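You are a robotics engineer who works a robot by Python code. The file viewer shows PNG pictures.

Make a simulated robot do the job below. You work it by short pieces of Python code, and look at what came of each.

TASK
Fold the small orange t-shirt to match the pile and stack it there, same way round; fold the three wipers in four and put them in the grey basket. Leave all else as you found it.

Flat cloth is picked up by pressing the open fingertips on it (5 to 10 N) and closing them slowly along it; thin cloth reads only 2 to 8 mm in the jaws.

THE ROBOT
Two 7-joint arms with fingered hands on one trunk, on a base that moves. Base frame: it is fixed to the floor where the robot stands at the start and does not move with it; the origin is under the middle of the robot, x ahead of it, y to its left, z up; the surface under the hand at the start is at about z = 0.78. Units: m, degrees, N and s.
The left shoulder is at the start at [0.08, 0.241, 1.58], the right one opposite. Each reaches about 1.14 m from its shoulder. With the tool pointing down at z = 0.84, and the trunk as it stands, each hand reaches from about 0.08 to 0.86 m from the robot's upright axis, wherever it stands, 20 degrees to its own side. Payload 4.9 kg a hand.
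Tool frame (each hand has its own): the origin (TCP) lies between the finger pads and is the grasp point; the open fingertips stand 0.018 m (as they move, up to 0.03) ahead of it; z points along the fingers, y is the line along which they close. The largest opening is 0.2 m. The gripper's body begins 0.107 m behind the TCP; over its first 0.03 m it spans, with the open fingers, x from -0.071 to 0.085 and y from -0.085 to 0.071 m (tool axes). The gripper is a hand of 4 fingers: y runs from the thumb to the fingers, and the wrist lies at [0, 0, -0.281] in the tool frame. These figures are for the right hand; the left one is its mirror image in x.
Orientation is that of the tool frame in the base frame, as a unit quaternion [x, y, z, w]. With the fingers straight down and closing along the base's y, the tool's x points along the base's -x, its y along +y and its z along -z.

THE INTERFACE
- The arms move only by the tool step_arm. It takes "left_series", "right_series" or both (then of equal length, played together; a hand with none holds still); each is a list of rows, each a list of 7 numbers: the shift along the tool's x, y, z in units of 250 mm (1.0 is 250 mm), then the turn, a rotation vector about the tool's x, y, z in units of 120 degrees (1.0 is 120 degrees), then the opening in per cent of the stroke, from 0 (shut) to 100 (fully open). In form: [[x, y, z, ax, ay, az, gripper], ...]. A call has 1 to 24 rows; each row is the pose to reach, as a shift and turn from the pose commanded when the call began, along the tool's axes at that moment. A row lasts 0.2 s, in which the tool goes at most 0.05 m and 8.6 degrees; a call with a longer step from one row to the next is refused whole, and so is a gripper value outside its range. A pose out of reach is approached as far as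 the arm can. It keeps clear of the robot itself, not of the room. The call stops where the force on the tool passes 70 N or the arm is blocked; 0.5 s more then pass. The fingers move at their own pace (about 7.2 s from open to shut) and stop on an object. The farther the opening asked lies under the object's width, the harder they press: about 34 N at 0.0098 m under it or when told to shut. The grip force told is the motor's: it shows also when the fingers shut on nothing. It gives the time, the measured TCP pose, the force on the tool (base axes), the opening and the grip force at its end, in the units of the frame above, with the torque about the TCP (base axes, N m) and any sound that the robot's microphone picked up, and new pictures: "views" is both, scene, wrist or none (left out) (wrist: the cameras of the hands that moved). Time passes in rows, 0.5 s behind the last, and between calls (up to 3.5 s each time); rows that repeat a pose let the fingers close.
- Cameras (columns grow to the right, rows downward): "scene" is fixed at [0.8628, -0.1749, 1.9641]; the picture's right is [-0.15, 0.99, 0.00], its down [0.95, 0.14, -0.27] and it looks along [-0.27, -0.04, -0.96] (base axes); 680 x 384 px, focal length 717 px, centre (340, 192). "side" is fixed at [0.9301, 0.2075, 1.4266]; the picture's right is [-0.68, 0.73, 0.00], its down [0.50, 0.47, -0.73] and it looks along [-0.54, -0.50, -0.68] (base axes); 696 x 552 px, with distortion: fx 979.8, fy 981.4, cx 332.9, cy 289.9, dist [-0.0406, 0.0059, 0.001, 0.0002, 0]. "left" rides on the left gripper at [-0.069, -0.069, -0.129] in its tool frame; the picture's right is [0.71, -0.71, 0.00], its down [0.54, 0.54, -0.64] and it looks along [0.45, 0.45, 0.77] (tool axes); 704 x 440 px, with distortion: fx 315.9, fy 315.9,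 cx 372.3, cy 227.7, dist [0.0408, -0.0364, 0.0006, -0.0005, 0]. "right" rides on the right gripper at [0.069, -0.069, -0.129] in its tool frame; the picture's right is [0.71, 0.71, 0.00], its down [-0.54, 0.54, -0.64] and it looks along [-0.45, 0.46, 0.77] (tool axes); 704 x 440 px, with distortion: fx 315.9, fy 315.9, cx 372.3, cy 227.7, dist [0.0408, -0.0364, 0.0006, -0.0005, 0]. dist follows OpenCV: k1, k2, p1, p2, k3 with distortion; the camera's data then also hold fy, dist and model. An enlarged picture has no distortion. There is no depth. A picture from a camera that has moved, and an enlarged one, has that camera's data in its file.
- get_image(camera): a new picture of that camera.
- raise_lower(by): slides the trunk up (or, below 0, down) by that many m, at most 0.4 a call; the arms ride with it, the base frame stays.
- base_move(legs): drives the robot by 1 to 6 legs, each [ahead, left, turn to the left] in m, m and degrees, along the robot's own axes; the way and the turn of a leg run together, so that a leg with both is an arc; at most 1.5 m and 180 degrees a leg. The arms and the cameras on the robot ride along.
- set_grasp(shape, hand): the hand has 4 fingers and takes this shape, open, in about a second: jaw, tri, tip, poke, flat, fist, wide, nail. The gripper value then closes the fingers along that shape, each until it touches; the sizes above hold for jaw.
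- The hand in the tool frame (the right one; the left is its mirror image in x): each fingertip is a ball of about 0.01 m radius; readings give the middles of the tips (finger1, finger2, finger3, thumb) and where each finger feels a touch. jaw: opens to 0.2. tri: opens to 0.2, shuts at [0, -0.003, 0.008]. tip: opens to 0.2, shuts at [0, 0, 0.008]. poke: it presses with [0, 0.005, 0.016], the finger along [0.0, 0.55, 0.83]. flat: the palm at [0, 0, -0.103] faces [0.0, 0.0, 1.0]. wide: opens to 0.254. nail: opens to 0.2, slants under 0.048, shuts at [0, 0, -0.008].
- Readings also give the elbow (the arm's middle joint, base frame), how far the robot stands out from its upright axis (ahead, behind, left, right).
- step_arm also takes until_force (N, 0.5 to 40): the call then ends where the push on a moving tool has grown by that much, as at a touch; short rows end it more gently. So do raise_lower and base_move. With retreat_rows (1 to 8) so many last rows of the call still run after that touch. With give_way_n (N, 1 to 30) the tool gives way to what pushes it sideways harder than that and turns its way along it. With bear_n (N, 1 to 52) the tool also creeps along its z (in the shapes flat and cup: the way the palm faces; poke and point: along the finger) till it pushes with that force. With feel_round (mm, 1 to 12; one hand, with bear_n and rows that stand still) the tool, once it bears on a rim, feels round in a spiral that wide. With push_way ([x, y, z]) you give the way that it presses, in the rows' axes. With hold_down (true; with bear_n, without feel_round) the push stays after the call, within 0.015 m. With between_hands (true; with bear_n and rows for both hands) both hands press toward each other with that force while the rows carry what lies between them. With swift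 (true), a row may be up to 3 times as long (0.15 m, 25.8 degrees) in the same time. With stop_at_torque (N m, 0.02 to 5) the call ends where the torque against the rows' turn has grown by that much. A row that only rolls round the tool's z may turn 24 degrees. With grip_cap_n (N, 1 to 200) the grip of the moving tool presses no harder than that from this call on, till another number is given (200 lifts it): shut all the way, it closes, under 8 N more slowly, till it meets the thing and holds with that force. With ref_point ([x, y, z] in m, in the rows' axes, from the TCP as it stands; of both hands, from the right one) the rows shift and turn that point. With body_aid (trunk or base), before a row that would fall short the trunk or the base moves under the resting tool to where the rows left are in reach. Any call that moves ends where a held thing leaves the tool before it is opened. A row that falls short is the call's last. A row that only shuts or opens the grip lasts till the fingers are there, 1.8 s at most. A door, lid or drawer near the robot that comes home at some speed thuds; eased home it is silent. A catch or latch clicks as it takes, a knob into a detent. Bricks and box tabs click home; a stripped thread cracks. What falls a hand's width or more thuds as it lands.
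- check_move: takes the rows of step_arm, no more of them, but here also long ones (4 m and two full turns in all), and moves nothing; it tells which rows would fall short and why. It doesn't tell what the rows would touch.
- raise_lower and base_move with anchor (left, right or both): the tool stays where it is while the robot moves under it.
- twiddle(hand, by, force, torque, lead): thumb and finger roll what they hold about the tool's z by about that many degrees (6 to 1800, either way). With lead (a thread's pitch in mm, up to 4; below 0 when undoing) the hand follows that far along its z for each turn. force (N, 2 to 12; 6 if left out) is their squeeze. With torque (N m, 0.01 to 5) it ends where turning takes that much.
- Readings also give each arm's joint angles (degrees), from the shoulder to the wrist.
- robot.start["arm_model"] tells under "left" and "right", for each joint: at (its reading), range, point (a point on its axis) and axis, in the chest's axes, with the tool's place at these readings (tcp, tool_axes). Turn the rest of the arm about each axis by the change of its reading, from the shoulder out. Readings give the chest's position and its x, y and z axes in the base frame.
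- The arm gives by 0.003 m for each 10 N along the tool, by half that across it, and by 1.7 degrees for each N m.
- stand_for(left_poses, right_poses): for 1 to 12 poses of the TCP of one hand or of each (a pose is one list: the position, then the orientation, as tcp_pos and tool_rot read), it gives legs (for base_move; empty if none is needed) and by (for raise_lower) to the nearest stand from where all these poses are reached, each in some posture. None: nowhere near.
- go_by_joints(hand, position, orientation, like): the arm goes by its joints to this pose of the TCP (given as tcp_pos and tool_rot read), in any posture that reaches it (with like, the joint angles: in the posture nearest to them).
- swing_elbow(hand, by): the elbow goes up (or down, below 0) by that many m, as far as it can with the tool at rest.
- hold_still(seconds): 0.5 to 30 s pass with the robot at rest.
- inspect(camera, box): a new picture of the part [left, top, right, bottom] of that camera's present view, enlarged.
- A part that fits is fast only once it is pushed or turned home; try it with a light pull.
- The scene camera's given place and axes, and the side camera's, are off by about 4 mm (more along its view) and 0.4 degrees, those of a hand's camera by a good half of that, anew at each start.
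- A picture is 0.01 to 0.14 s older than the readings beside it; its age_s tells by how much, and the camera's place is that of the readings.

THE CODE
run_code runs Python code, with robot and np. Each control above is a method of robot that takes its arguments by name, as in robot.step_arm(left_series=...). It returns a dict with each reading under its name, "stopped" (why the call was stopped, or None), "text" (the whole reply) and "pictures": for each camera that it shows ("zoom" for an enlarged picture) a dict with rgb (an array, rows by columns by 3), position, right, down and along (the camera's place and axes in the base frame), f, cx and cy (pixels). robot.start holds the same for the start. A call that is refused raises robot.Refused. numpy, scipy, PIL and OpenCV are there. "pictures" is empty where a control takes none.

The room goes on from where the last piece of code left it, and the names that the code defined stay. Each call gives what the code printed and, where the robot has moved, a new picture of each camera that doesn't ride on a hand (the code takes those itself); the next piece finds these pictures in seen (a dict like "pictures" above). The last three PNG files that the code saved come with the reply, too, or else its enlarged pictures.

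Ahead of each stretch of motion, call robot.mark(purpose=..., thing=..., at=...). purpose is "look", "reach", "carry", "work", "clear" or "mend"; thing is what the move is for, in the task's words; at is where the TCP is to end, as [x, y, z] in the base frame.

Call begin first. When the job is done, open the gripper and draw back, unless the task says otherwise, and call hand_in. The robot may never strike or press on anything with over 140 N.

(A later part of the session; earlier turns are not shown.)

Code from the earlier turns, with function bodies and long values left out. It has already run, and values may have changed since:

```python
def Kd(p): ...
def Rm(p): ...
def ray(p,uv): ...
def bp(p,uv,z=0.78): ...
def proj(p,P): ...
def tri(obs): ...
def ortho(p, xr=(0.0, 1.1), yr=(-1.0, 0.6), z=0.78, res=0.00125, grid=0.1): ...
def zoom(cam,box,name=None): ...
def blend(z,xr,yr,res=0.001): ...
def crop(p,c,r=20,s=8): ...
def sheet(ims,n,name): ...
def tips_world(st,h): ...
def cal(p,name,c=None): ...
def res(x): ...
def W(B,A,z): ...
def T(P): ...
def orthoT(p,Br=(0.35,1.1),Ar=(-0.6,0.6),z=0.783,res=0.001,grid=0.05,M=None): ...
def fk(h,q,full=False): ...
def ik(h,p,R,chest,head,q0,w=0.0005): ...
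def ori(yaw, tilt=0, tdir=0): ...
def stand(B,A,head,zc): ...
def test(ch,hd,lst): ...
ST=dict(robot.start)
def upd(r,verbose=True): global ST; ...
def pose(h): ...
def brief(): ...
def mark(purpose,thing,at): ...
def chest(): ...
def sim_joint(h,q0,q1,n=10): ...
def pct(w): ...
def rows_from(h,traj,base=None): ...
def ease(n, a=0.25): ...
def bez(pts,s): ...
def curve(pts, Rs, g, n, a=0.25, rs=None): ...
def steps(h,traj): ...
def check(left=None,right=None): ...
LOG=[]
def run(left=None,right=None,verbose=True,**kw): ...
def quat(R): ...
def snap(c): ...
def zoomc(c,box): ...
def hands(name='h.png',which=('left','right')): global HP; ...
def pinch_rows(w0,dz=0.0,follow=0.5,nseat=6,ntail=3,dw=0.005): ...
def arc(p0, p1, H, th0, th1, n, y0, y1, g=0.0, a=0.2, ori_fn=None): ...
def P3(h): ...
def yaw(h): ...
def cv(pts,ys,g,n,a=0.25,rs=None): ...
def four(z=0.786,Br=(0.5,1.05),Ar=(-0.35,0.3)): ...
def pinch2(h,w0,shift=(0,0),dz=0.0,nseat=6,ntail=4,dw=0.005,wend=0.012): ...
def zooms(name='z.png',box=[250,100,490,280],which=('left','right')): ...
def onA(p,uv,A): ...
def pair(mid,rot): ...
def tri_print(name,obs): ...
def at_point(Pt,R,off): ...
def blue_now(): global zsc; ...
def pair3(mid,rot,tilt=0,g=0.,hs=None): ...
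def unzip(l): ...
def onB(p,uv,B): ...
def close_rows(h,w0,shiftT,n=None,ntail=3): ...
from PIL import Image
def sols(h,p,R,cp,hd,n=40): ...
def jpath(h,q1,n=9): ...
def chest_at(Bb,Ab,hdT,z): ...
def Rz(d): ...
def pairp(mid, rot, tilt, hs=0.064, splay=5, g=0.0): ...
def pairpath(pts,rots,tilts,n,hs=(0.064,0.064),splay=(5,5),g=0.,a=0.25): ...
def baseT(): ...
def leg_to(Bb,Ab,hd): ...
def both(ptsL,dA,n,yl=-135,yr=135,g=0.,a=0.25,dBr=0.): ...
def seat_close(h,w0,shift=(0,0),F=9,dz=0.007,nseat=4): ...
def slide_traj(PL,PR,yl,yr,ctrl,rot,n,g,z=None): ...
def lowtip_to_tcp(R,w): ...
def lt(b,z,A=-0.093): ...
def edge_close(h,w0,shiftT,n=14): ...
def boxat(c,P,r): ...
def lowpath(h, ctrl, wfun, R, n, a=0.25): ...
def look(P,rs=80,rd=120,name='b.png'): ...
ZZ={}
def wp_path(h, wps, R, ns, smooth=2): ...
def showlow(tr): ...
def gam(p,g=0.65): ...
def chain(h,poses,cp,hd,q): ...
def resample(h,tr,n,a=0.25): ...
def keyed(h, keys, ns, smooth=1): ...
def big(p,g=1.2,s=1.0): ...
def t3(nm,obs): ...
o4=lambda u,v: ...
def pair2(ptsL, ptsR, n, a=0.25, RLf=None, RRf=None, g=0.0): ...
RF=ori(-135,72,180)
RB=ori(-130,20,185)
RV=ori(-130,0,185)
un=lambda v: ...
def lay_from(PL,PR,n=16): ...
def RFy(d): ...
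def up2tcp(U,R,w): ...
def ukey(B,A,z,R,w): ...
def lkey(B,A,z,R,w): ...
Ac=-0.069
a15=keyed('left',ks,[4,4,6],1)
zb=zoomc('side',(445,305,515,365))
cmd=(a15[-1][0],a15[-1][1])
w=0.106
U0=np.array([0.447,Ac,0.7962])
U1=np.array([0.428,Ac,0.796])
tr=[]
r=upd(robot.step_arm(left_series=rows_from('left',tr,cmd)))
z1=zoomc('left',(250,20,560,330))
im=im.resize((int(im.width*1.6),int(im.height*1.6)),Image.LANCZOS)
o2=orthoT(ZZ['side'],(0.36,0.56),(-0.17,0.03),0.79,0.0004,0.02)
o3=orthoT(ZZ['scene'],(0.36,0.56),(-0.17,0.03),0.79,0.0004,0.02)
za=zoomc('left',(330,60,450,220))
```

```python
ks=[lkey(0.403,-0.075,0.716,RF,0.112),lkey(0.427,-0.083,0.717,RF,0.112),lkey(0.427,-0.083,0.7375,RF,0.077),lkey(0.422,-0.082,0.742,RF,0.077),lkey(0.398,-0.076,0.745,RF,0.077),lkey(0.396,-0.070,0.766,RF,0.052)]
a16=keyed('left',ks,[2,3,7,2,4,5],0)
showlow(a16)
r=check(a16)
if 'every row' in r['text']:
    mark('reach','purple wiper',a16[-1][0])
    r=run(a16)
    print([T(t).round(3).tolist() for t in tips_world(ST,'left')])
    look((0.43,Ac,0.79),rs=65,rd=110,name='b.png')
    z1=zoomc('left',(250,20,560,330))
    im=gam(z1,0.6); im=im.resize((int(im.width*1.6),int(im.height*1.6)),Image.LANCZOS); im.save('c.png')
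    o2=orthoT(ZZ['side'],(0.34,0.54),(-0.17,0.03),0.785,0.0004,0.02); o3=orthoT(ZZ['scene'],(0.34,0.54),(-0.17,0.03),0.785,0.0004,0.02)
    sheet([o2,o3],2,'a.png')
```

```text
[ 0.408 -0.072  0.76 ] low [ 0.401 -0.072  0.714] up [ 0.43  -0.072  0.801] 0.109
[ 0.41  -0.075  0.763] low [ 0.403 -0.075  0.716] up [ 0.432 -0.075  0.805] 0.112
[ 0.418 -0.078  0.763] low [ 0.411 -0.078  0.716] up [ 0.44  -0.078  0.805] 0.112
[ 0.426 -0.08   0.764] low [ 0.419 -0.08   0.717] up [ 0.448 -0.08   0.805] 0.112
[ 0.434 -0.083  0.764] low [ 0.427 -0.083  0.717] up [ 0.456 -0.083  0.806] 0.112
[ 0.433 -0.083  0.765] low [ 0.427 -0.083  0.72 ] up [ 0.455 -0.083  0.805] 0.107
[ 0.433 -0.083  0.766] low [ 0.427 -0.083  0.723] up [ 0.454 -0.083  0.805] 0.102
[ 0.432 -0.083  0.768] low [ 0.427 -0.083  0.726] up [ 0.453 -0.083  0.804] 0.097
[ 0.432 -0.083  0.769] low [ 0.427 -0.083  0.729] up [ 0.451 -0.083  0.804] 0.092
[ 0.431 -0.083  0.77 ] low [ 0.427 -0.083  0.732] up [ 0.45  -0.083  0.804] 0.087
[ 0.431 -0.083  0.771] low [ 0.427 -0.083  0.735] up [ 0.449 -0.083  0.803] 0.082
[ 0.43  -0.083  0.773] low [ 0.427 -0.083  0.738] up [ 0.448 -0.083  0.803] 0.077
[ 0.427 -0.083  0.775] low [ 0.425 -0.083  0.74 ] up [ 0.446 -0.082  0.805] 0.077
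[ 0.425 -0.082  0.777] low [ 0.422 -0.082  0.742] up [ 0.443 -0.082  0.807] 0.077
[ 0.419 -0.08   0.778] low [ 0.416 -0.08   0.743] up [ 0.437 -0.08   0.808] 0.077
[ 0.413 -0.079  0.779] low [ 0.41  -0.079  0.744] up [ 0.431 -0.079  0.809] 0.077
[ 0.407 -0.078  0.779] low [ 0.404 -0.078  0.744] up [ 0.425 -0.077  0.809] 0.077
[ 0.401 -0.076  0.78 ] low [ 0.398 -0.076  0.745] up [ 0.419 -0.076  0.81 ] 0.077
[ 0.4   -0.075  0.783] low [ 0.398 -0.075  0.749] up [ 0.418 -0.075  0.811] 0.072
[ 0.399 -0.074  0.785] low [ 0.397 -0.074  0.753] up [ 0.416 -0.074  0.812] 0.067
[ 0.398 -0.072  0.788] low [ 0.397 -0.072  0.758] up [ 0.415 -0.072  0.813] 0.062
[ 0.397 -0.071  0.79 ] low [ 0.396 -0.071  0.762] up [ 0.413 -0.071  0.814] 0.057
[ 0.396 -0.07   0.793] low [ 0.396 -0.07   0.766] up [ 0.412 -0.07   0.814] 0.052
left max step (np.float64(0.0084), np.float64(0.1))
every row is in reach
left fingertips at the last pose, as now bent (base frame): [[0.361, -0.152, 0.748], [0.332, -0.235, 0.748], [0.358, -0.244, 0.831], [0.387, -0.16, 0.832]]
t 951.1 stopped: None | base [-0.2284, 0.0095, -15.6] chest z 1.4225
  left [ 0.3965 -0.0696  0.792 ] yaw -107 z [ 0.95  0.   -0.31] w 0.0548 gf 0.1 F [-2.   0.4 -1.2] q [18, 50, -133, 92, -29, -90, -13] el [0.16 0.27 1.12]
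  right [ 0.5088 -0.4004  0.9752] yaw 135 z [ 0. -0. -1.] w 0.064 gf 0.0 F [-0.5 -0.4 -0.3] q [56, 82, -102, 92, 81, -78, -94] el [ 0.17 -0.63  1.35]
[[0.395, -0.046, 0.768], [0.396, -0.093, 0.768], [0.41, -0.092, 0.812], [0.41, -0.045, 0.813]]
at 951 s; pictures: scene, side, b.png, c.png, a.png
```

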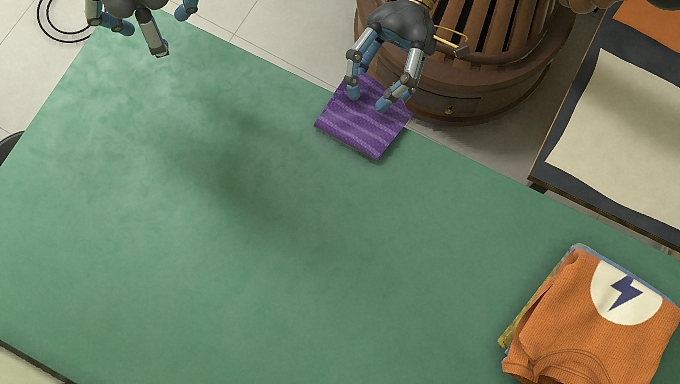

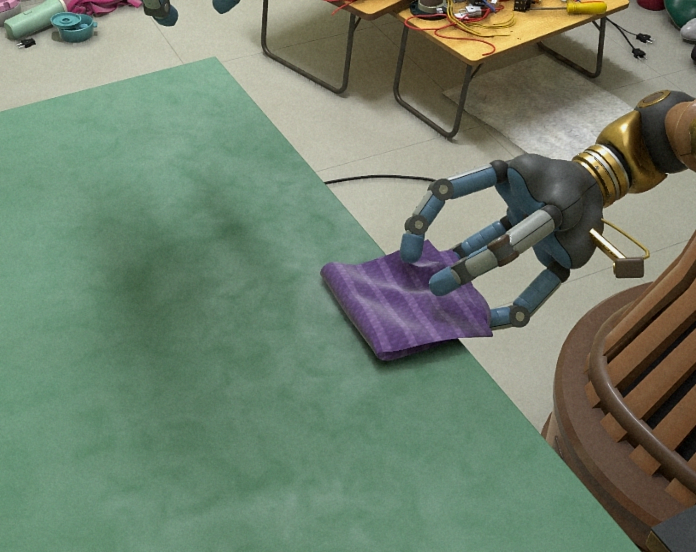

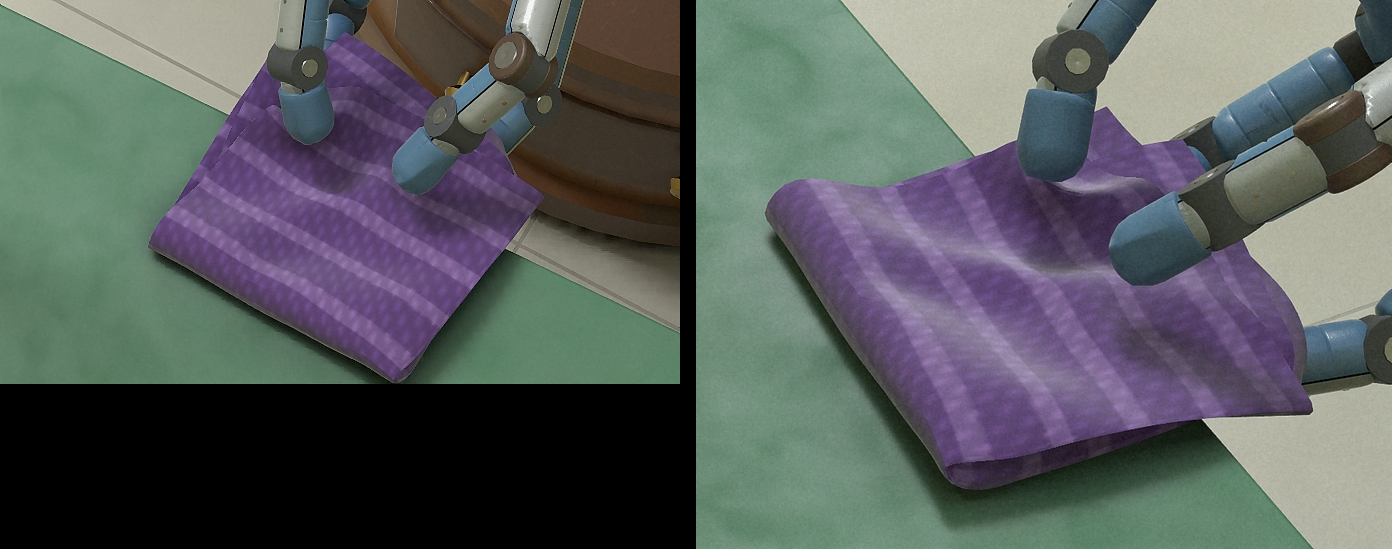

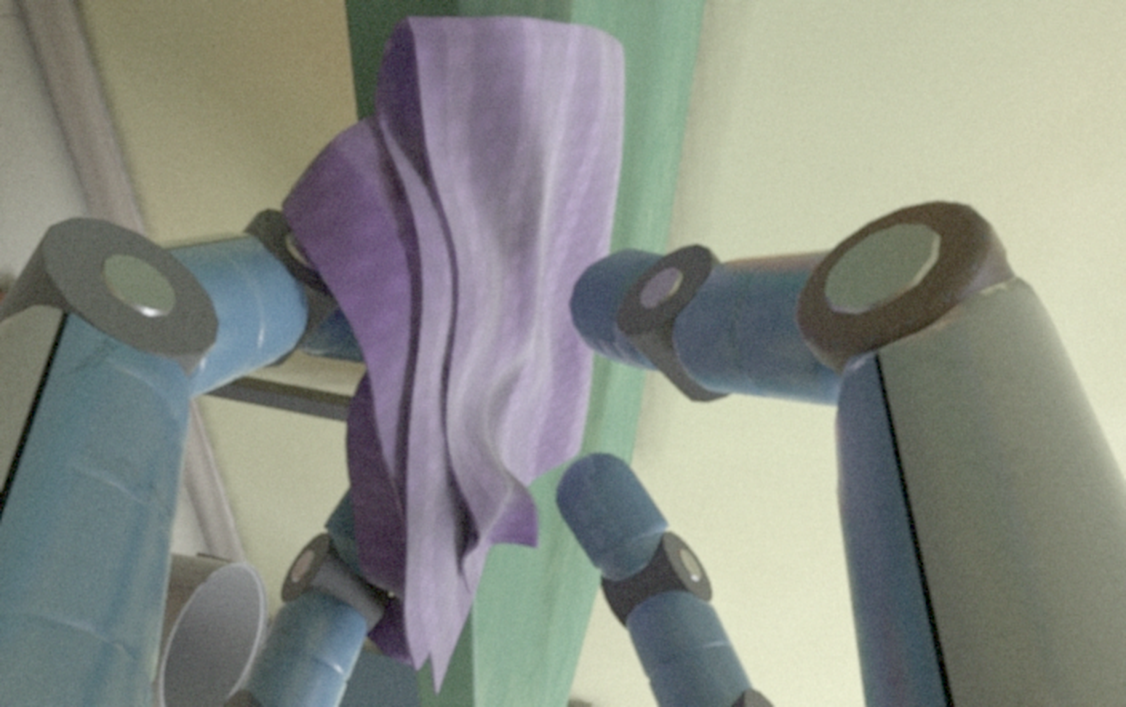

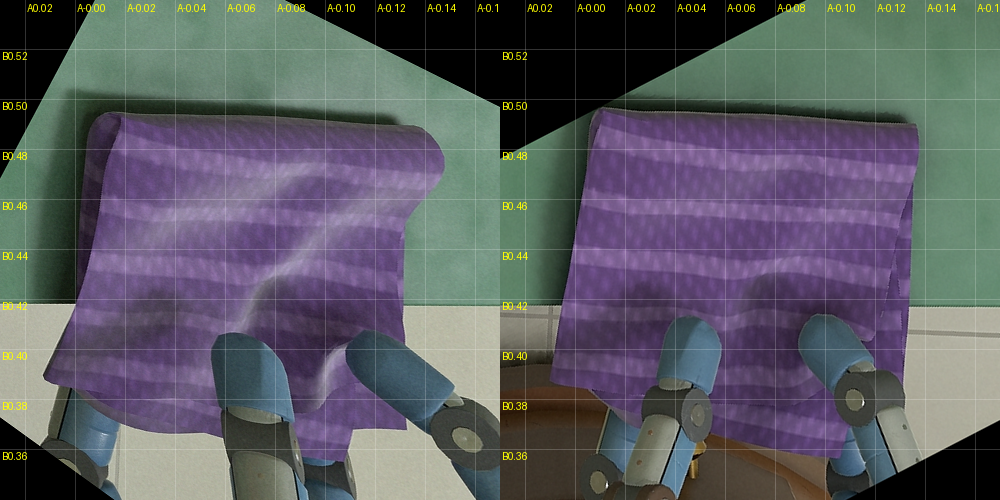

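```python
a17=keyed('left',[lkey(0.400,-0.066,0.776,RF,0.016)],[7],0)
a17+=[(a17[-1][0],RF,0.)]*3
r=run(a17)
print([T(t).round(3).tolist() for t in tips_world(ST,'left')])
look((0.43,Ac,0.79),rs=65,rd=110,name='b.png')
z1=zoomc('left',(250,20,560,330))
im=gam(z1,0.6); im=im.resize((int(im.width*1.6),int(im.height*1.6)),Image.LANCZOS); im.save('c.png')
```

```text
t 955.4 stopped: None | base [-0.2284, 0.0095, -15.6] chest z 1.4225
  left [ 0.3966 -0.0666  0.7907] yaw -107 z [ 0.95 -0.   -0.31] w 0.0238 gf 25.6 F [-1.2  0.7  0.7] q [19, 51, -134, 92, -29, -90, -13] el [0.16 0.27 1.12]
  right [ 0.5088 -0.4005  0.9752] yaw 135 z [ 0. -0. -1.] w 0.064 gf 0.1 F [-0.6 -0.4 -0.3] q [56, 82, -102, 92, 81, -78, -94] el [ 0.17 -0.63  1.35]
[[0.397, -0.059, 0.781], [0.397, -0.072, 0.782], [0.402, -0.072, 0.8], [0.404, -0.057, 0.8]]
at 957 s; pictures: scene, side, b.png, c.png
```

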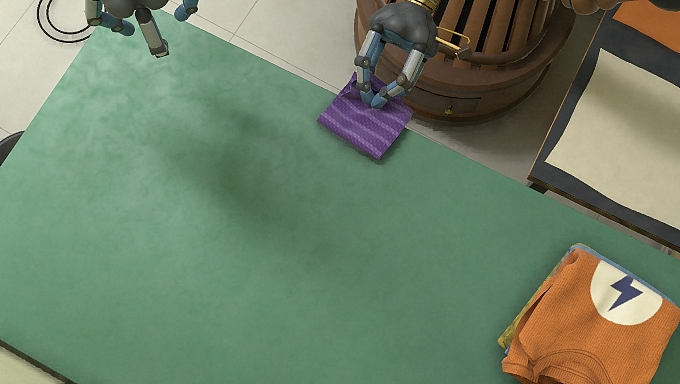

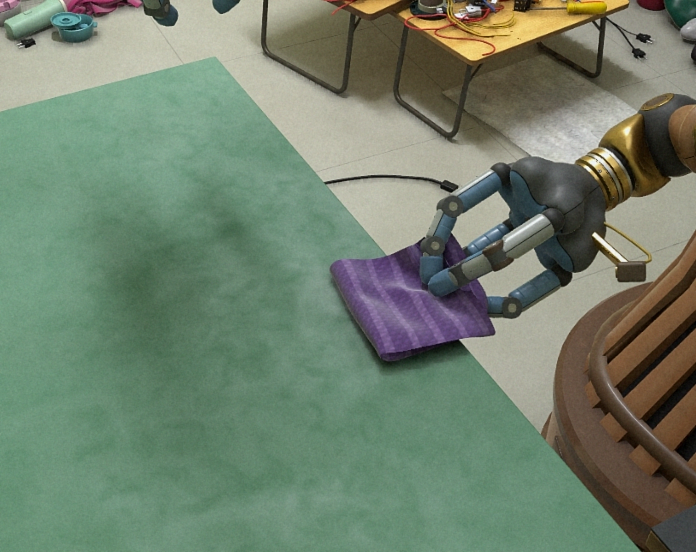

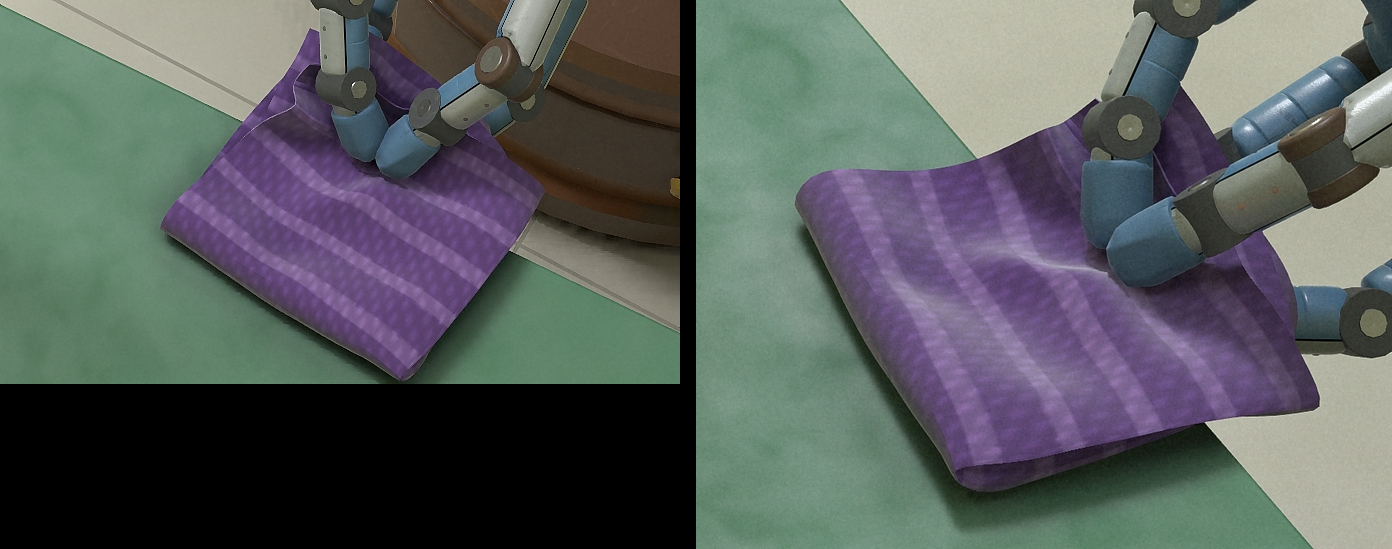

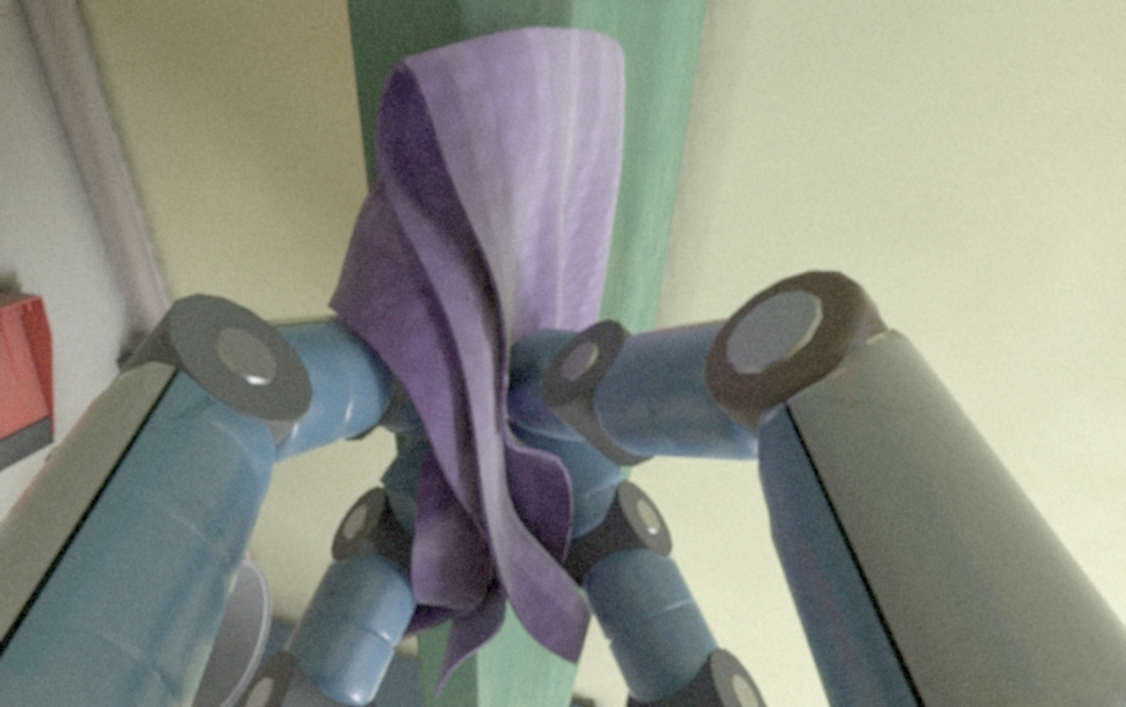

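```python
P=P3('left')
a18=cv([P,(0.41,P[1],0.92),(0.52,-0.02,1.03),(0.605,0.436,1.01)],[pose('left')[1],RB],0.,22)
r=check(a18)
if 'every row' in r['text']:
    mark('carry','purple wiper',W(0.605,0.436,1.01))
    r=run(a18)
    hands('h.png',('left',))
    print(leg_to(0.10,-0.066,3) if True else None, baseT())
```

```text
left max step (np.float64(0.0367), np.float64(2.9))
every row is in reach
left fingertips at the last pose, as now bent (base frame): [[0.709, 0.226, 1.002], [0.706, 0.212, 1.003], [0.724, 0.209, 1.009], [0.727, 0.223, 1.008]]
t 966.4 stopped: None | base [-0.2284, 0.0095, -15.6] chest z 1.4203
  left [0.6051 0.4375 1.0078] yaw -128 z [ 0.33  0.03 -0.94] w 0.0237 gf 25.3 F [0.  1.7 0.4] q [52, 94, -116, 79, 89, -48, -103] el [0.13 0.52 1.44]
  right [ 0.5087 -0.3993  0.9756] yaw 135 z [-0. -0. -1.] w 0.064 gf 0.0 F [-0.5 -0.2 -1.3] q [57, 82, -102, 93, 81, -78, -94] el [ 0.17 -0.63  1.35]
[0.31851775599760934, -0.01843154088022152, -0.40000000000000036] [-0.21904934 -0.06537734  3.4       ]
at 966 s; pictures: scene, side, h.png
```

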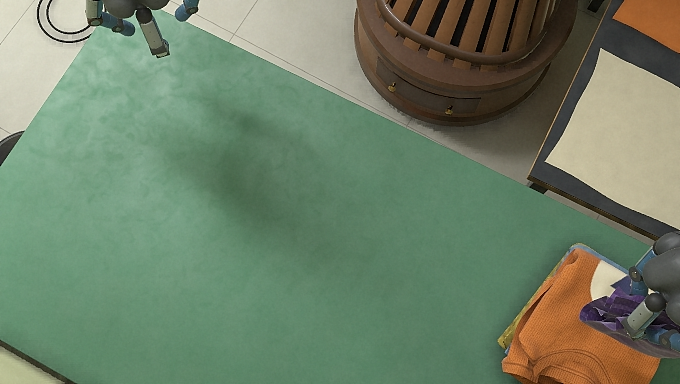

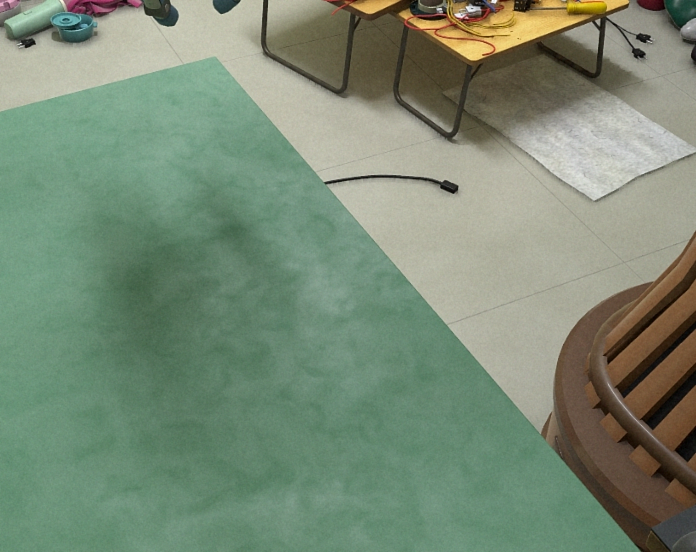

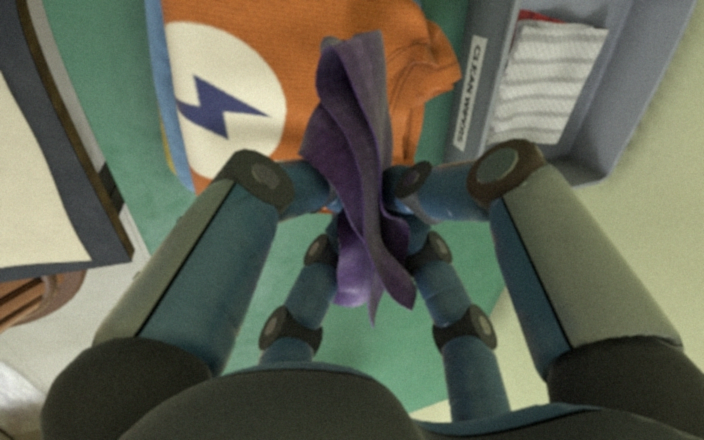

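```python
mark('carry','purple wiper',W(0.925,0.436,1.01))
r=upd(robot.base_move(legs=[leg_to(0.10,-0.066,3)])); LOG.append(r['text'])
print(baseT())
hands('h.png',('left',))
orthoT(HP['left'],(0.74,1.08),(0.26,0.58),0.805,0.0005,0.05).save('a.png')
```

```text
t 969.3 stopped: None | base [0.0678, -0.0949, -15.8] chest z 1.4203
  left [0.9264 0.4332 1.0079] yaw -129 z [ 0.33  0.03 -0.94] w 0.0237 gf 24.7 F [-1.3  2.4  0. ] q [52, 95, -116, 79, 89, -48, -103] el [0.45 0.52 1.44]
  right [ 0.8265 -0.4029  0.9752] yaw 135 z [-0. -0. -1.] w 0.064 gf 0.0 F [ 0.4  0.  -1. ] q [57, 82, -102, 93, 81, -78, -94] el [ 0.49 -0.64  1.35]
[ 0.09500258 -0.06765619  3.2       ]
at 970 s; pictures: scene, side, h.png, a.png
```

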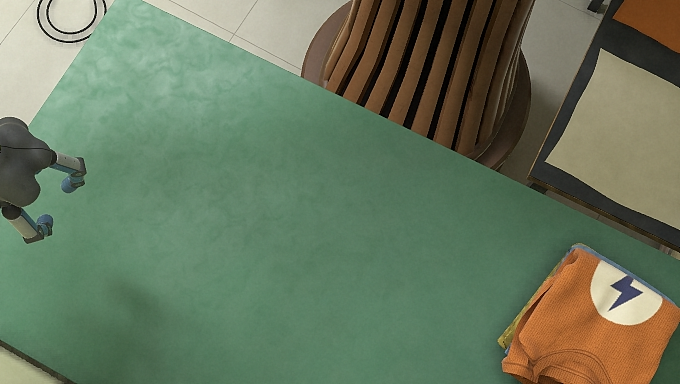

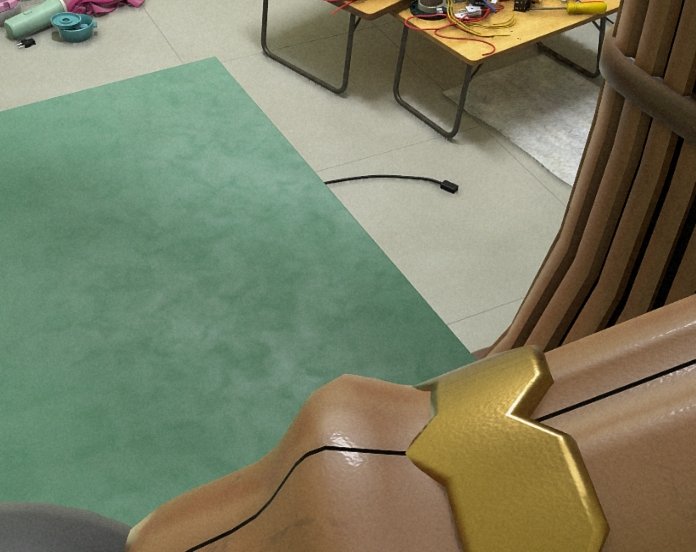

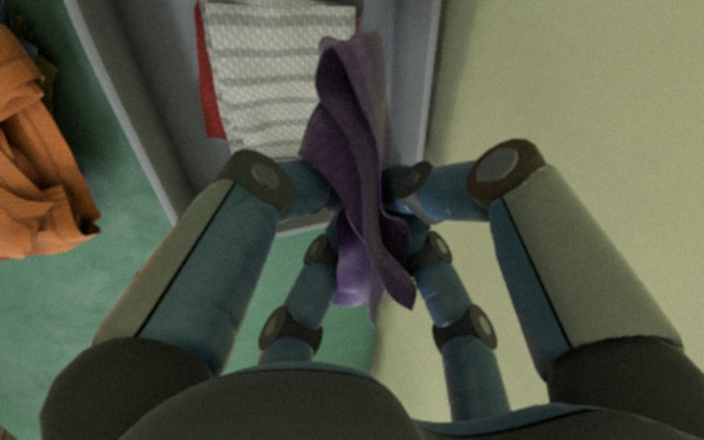

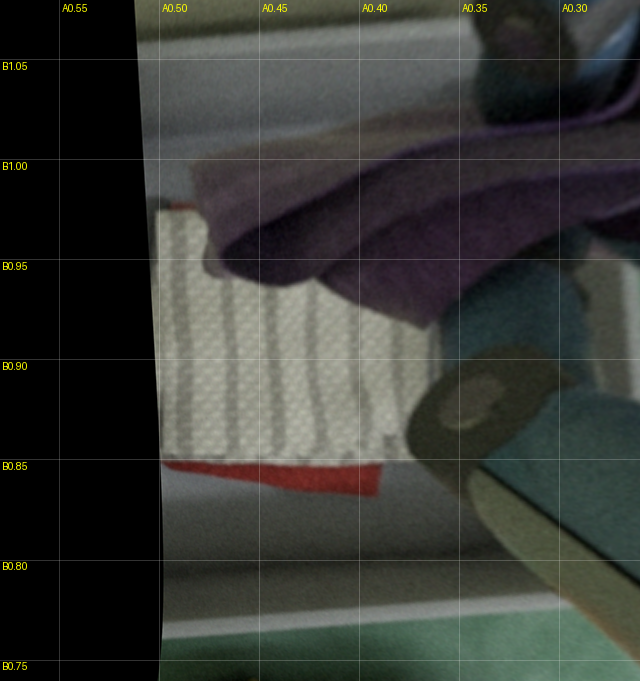

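```python
ks=[(0.948,0.435,0.975,RB,0),(0.974,0.435,0.928,RB,0),(0.965,0.435,0.892,RB,0)]
a19=keyed('left',ks,[3,4,4],2); a19=[(p,Q,0.) for p,Q,g in a19]; a19=resample('left',a19,11)
r=check(a19)
if 'every row' in r['text']:
    mark('carry','purple wiper',W(0.908,0.432,0.831))
    r=run(a19)
    hands('h.png',('left',))
    orthoT(HP['left'],(0.80,1.08),(0.30,0.58),0.805,0.0004,0.02).save('a.png')
```

```text
left max step (np.float64(0.0163), np.float64(0.2))
every row is in reach
left fingertips at the last pose, as now bent (base frame): [[1.048, 0.107, 0.886], [1.046, 0.093, 0.887], [1.063, 0.09, 0.893], [1.066, 0.104, 0.892]]
t 972.6 stopped: None | base [0.0674, -0.0948, -15.8] chest z 1.4205
  left [0.9642 0.4354 0.8922] yaw -129 z [ 0.34  0.03 -0.94] w 0.0237 gf 24.7 F [-0.8  1.3  1. ] q [44, 83, -118, 61, 88, -44, -111] el [0.5  0.48 1.35]
  right [ 0.8256 -0.4024  0.9756] yaw 135 z [-0. -0. -1.] w 0.064 gf 0.1 F [-0.  -0.5 -0.6] q [57, 82, -102, 93, 81, -78, -94] el [ 0.49 -0.63  1.35]
at 973 s; pictures: scene, side, h.png, a.png
```

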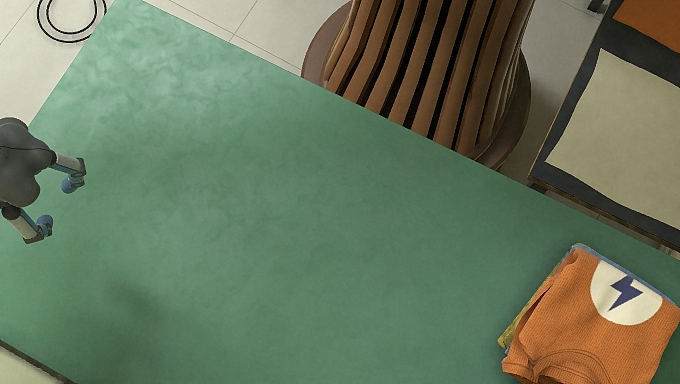

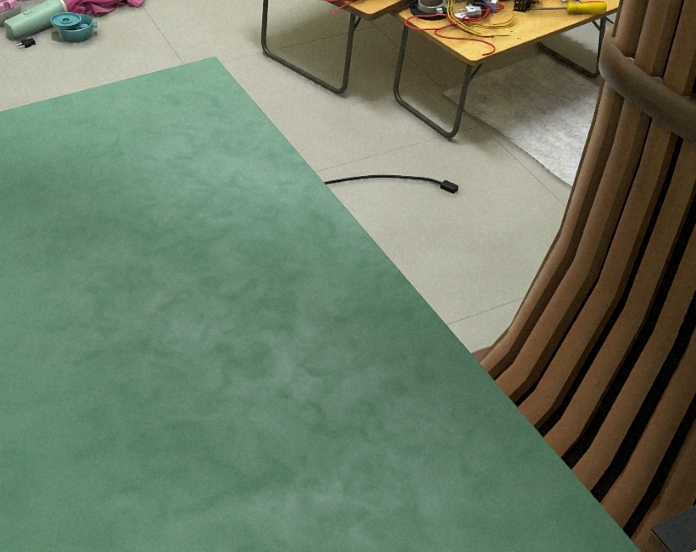

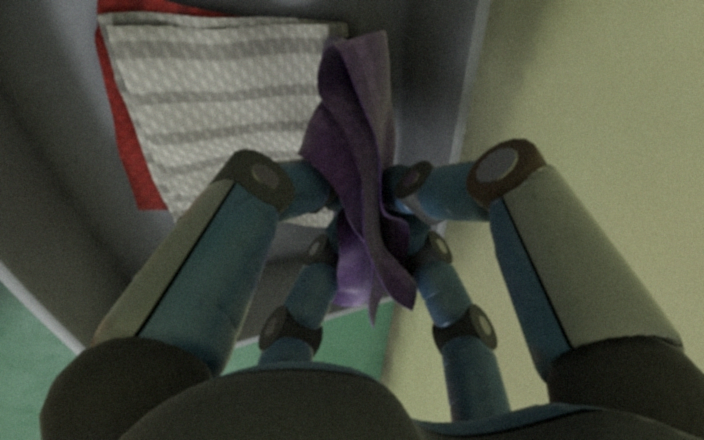

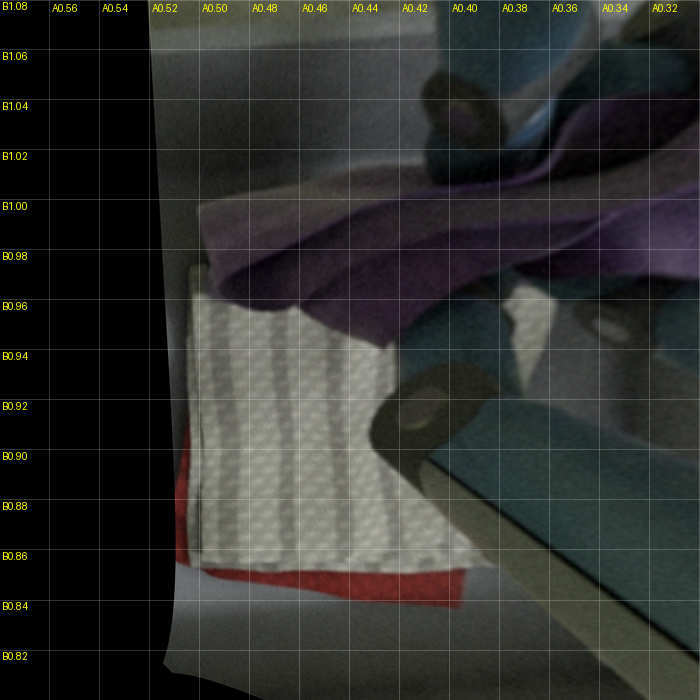

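```python
ks=[(0.945,0.434,0.873,RB,0),(0.913,0.433,0.858,RB,0),(0.904,0.432,0.831,RB,0)]
a20=keyed('left',ks,[3,4,4],1); a20=[(p,Q,0.) for p,Q,g in a20]; a20=resample('left',a20,11)
r=check(a20)
if 'every row' in r['text']:
    r=run(a20)
    hands('h.png',('left',))
    orthoT(HP['left'],(0.80,1.08),(0.30,0.58),0.812,0.0004,0.02).save('a.png')
```

```text
left max step (np.float64(0.0109), np.float64(0.1))
every row is in reach
left fingertips at the last pose, as now bent (base frame): [[0.99, 0.123, 0.825], [0.988, 0.109, 0.825], [1.005, 0.106, 0.832], [1.008, 0.12, 0.83]]
t 975.3 stopped: None | base [0.0674, -0.0948, -15.8] chest z 1.4195
  left [0.904  0.4317 0.8309] yaw -128 z [ 0.34  0.03 -0.94] w 0.0237 gf 25.0 F [ 2.5  1.2 -0.8] q [48, 81, -123, 70, 80, -38, -101] el [0.47 0.5  1.33]
  right [ 0.8256 -0.4023  0.9756] yaw 135 z [-0. -0. -1.] w 0.064 gf 0.0 F [ 0.  -0.6 -0.6] q [57, 82, -102, 93, 81, -78, -94] el [ 0.49 -0.63  1.35]
at 975 s; pictures: scene, side, h.png, a.png
```

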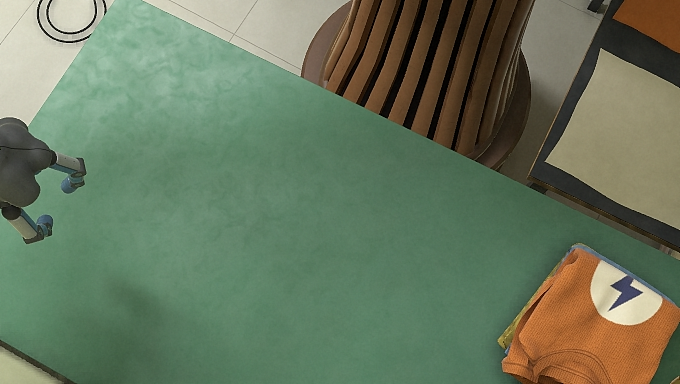

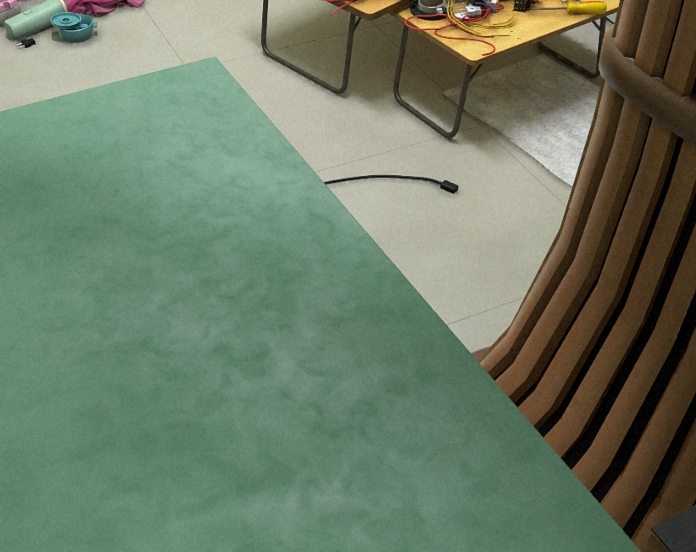

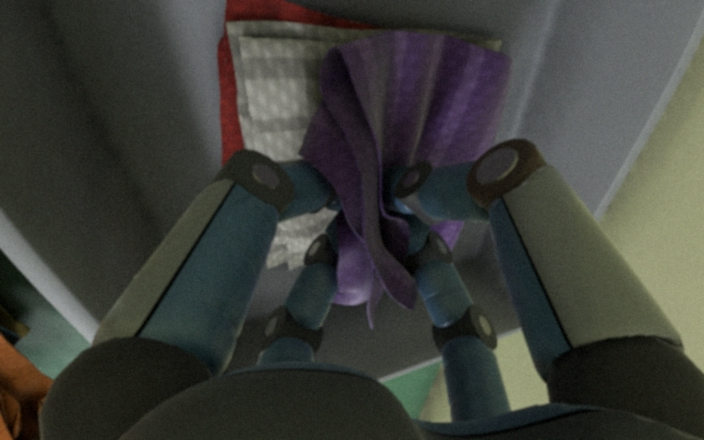

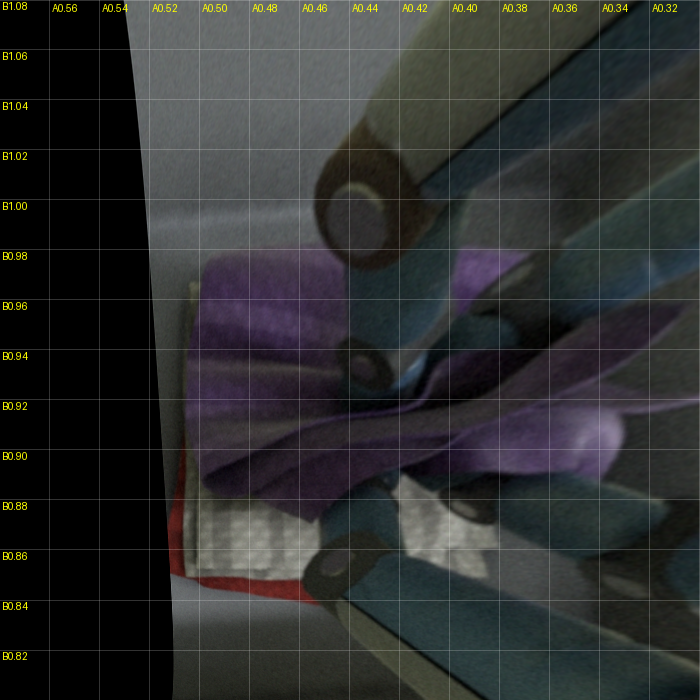

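```python
ks=[(0.899,0.432,0.830,ori(-130,15,185),.042),(0.889,0.431,0.834,RV,.095),(0.881,0.43,0.858,RV,.10),(0.865,0.429,0.895,RV,.10),(0.845,0.428,0.975,ori(-130,5,185),.10)]
a21=keyed('left',ks,[4,10,2,2,4],1)
r=check(a21)
if 'every row' in r['text']:
    mark('clear','purple wiper',a21[-1][0])
    r=run(a21)
    hands('h.png',('left',))
    orthoT(HP['left'],(0.74,1.08),(0.26,0.56),0.812,0.0005,0.05).save('a.png')
```

```text
left max step (np.float64(0.0206), np.float64(1.7))
every row is in reach
left fingertips at the last pose, as now bent (base frame): [[0.931, 0.139, 0.971], [0.929, 0.125, 0.971], [0.947, 0.122, 0.972], [0.95, 0.136, 0.971]]
t 980.3 stopped: None | base [0.0674, -0.0948, -15.8] chest z 1.4168
  left [0.8439 0.4274 0.975 ] yaw -130 z [ 0.09  0.01 -1.  ] w 0.098 gf 0.0 F [ 0.2  0.8 -4.1] q [52, 94, -117, 81, 97, -59, -107] el [0.45 0.53 1.43]
  right [ 0.8254 -0.4024  0.9758] yaw 135 z [ 0. -0. -1.] w 0.064 gf 0.0 F [-0.4 -1.1 -0.3] q [57, 82, -102, 93, 81, -78, -94] el [ 0.49 -0.63  1.35]
at 980 s; pictures: scene, side, h.png, a.png
```

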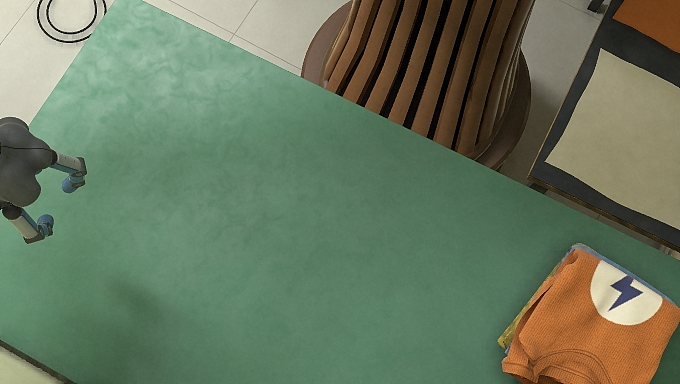

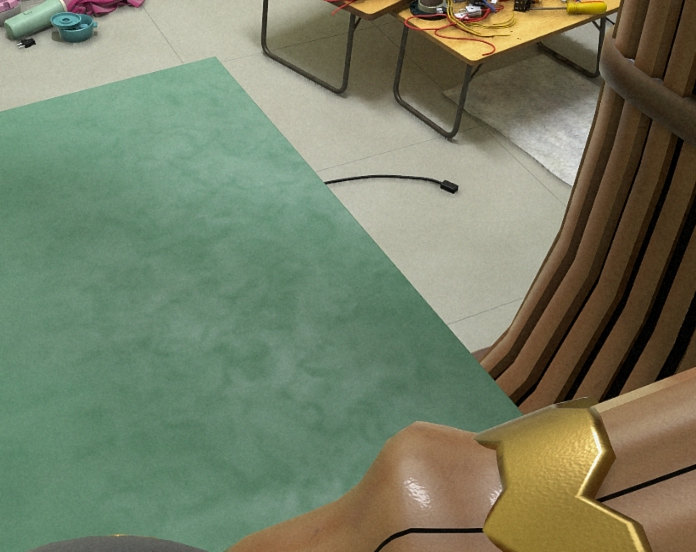

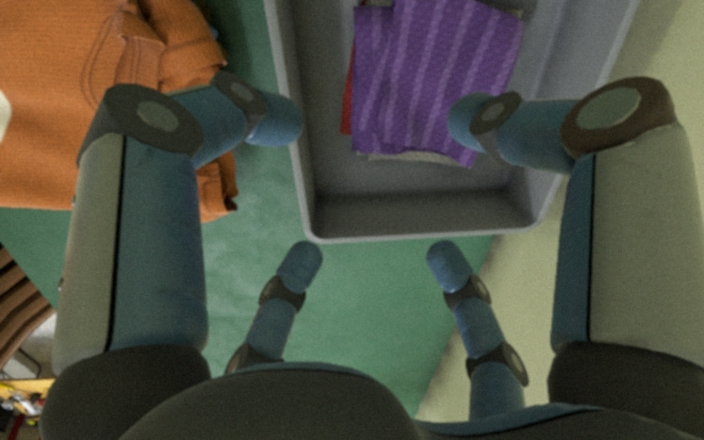

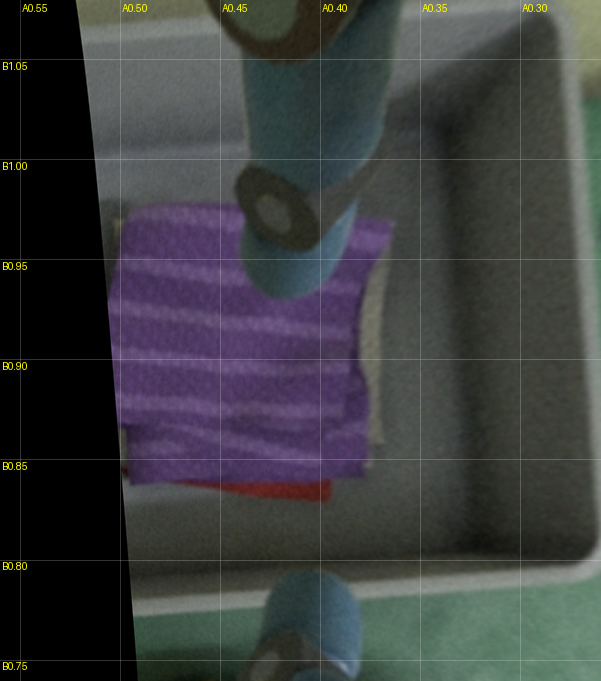

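```python
z1=zoomc('left',(310,0,560,190)); z2=zoomc('scene',(480,225,680,384)); z3=zoomc('left',(0,0,300,240))
sheet([gam(z1,0.7),gam(z2,0.9),gam(z3,0.8)],2,'c.png')
```

```text
at 980 s; pictures: c.png
```

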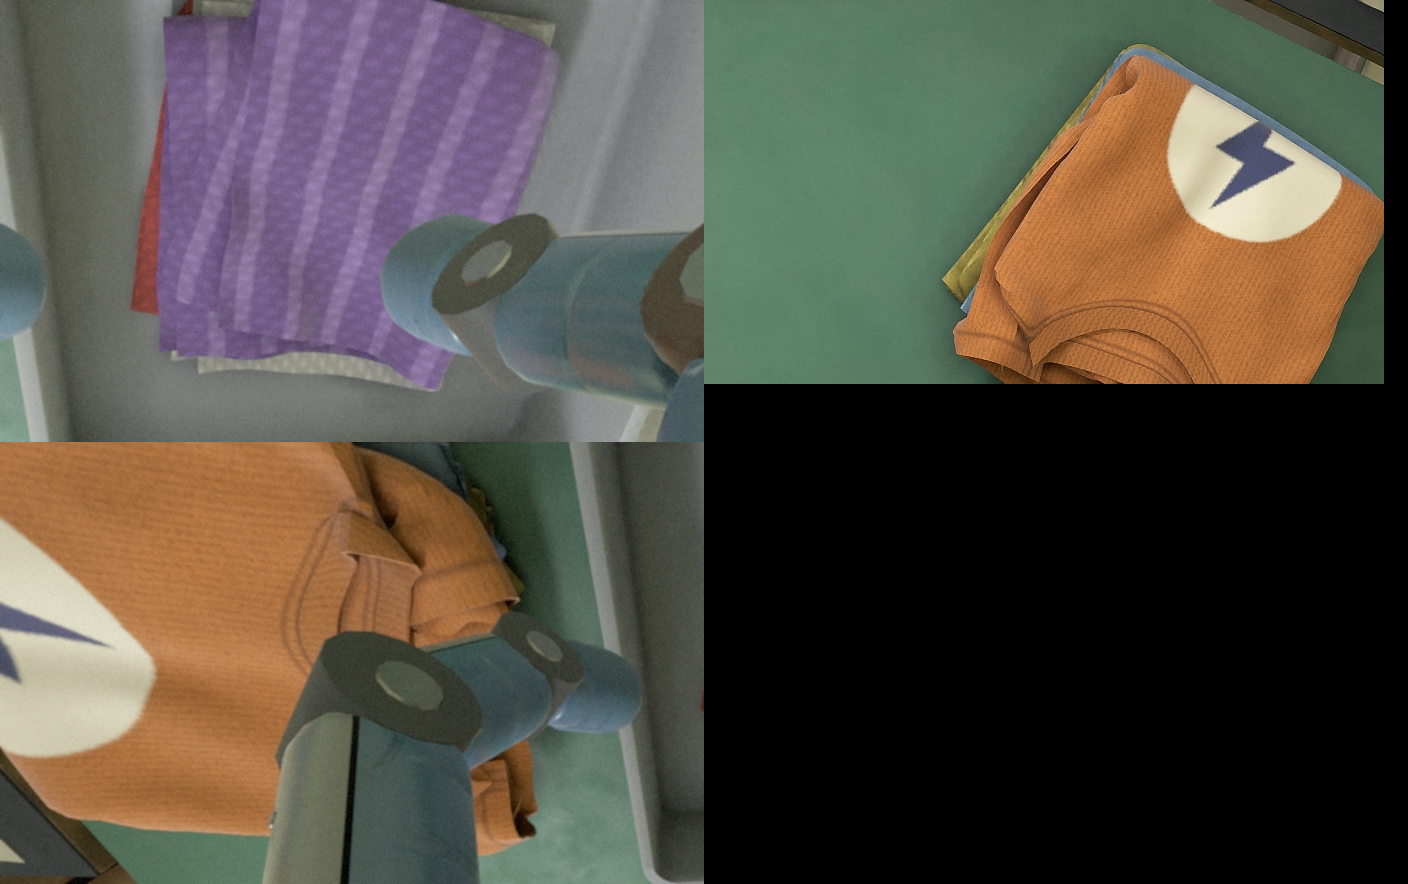

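```python
mark('clear','purple wiper',W(0.59,0.43,0.975))
r=upd(robot.base_move(legs=[[-0.25,0,0]])); LOG.append(r['text'])
hands('h.png')
sc=snap('scene'); sd=snap('side'); s0=robot.start['pictures']
print(s0.keys())
sheet([Image.fromarray(s0['scene']['rgb']),Image.fromarray(sc['rgb']),Image.fromarray(s0['side']['rgb']),Image.fromarray(sd['rgb'])],2,'a.png')
```

```text
t 982.7 stopped: None | base [-0.1662, -0.0294, -16.0] chest z 1.4172
  left [0.5956 0.4129 0.975 ] yaw -130 z [ 0.09  0.01 -1.  ] w 0.098 gf 0.0 F [-1.1 -0.6 -1.2] q [52, 94, -117, 80, 96, -59, -107] el [0.2  0.51 1.43]
  right [ 0.5755 -0.417   0.9759] yaw 135 z [ 0. -0. -1.] w 0.064 gf 0.1 F [-0.4 -0.6 -1.8] q [57, 82, -102, 93, 81, -78, -94] el [ 0.24 -0.65  1.35]
dict_keys(['scene', 'right', 'left', 'side'])
at 983 s; pictures: scene, side, h.png, a.png
```

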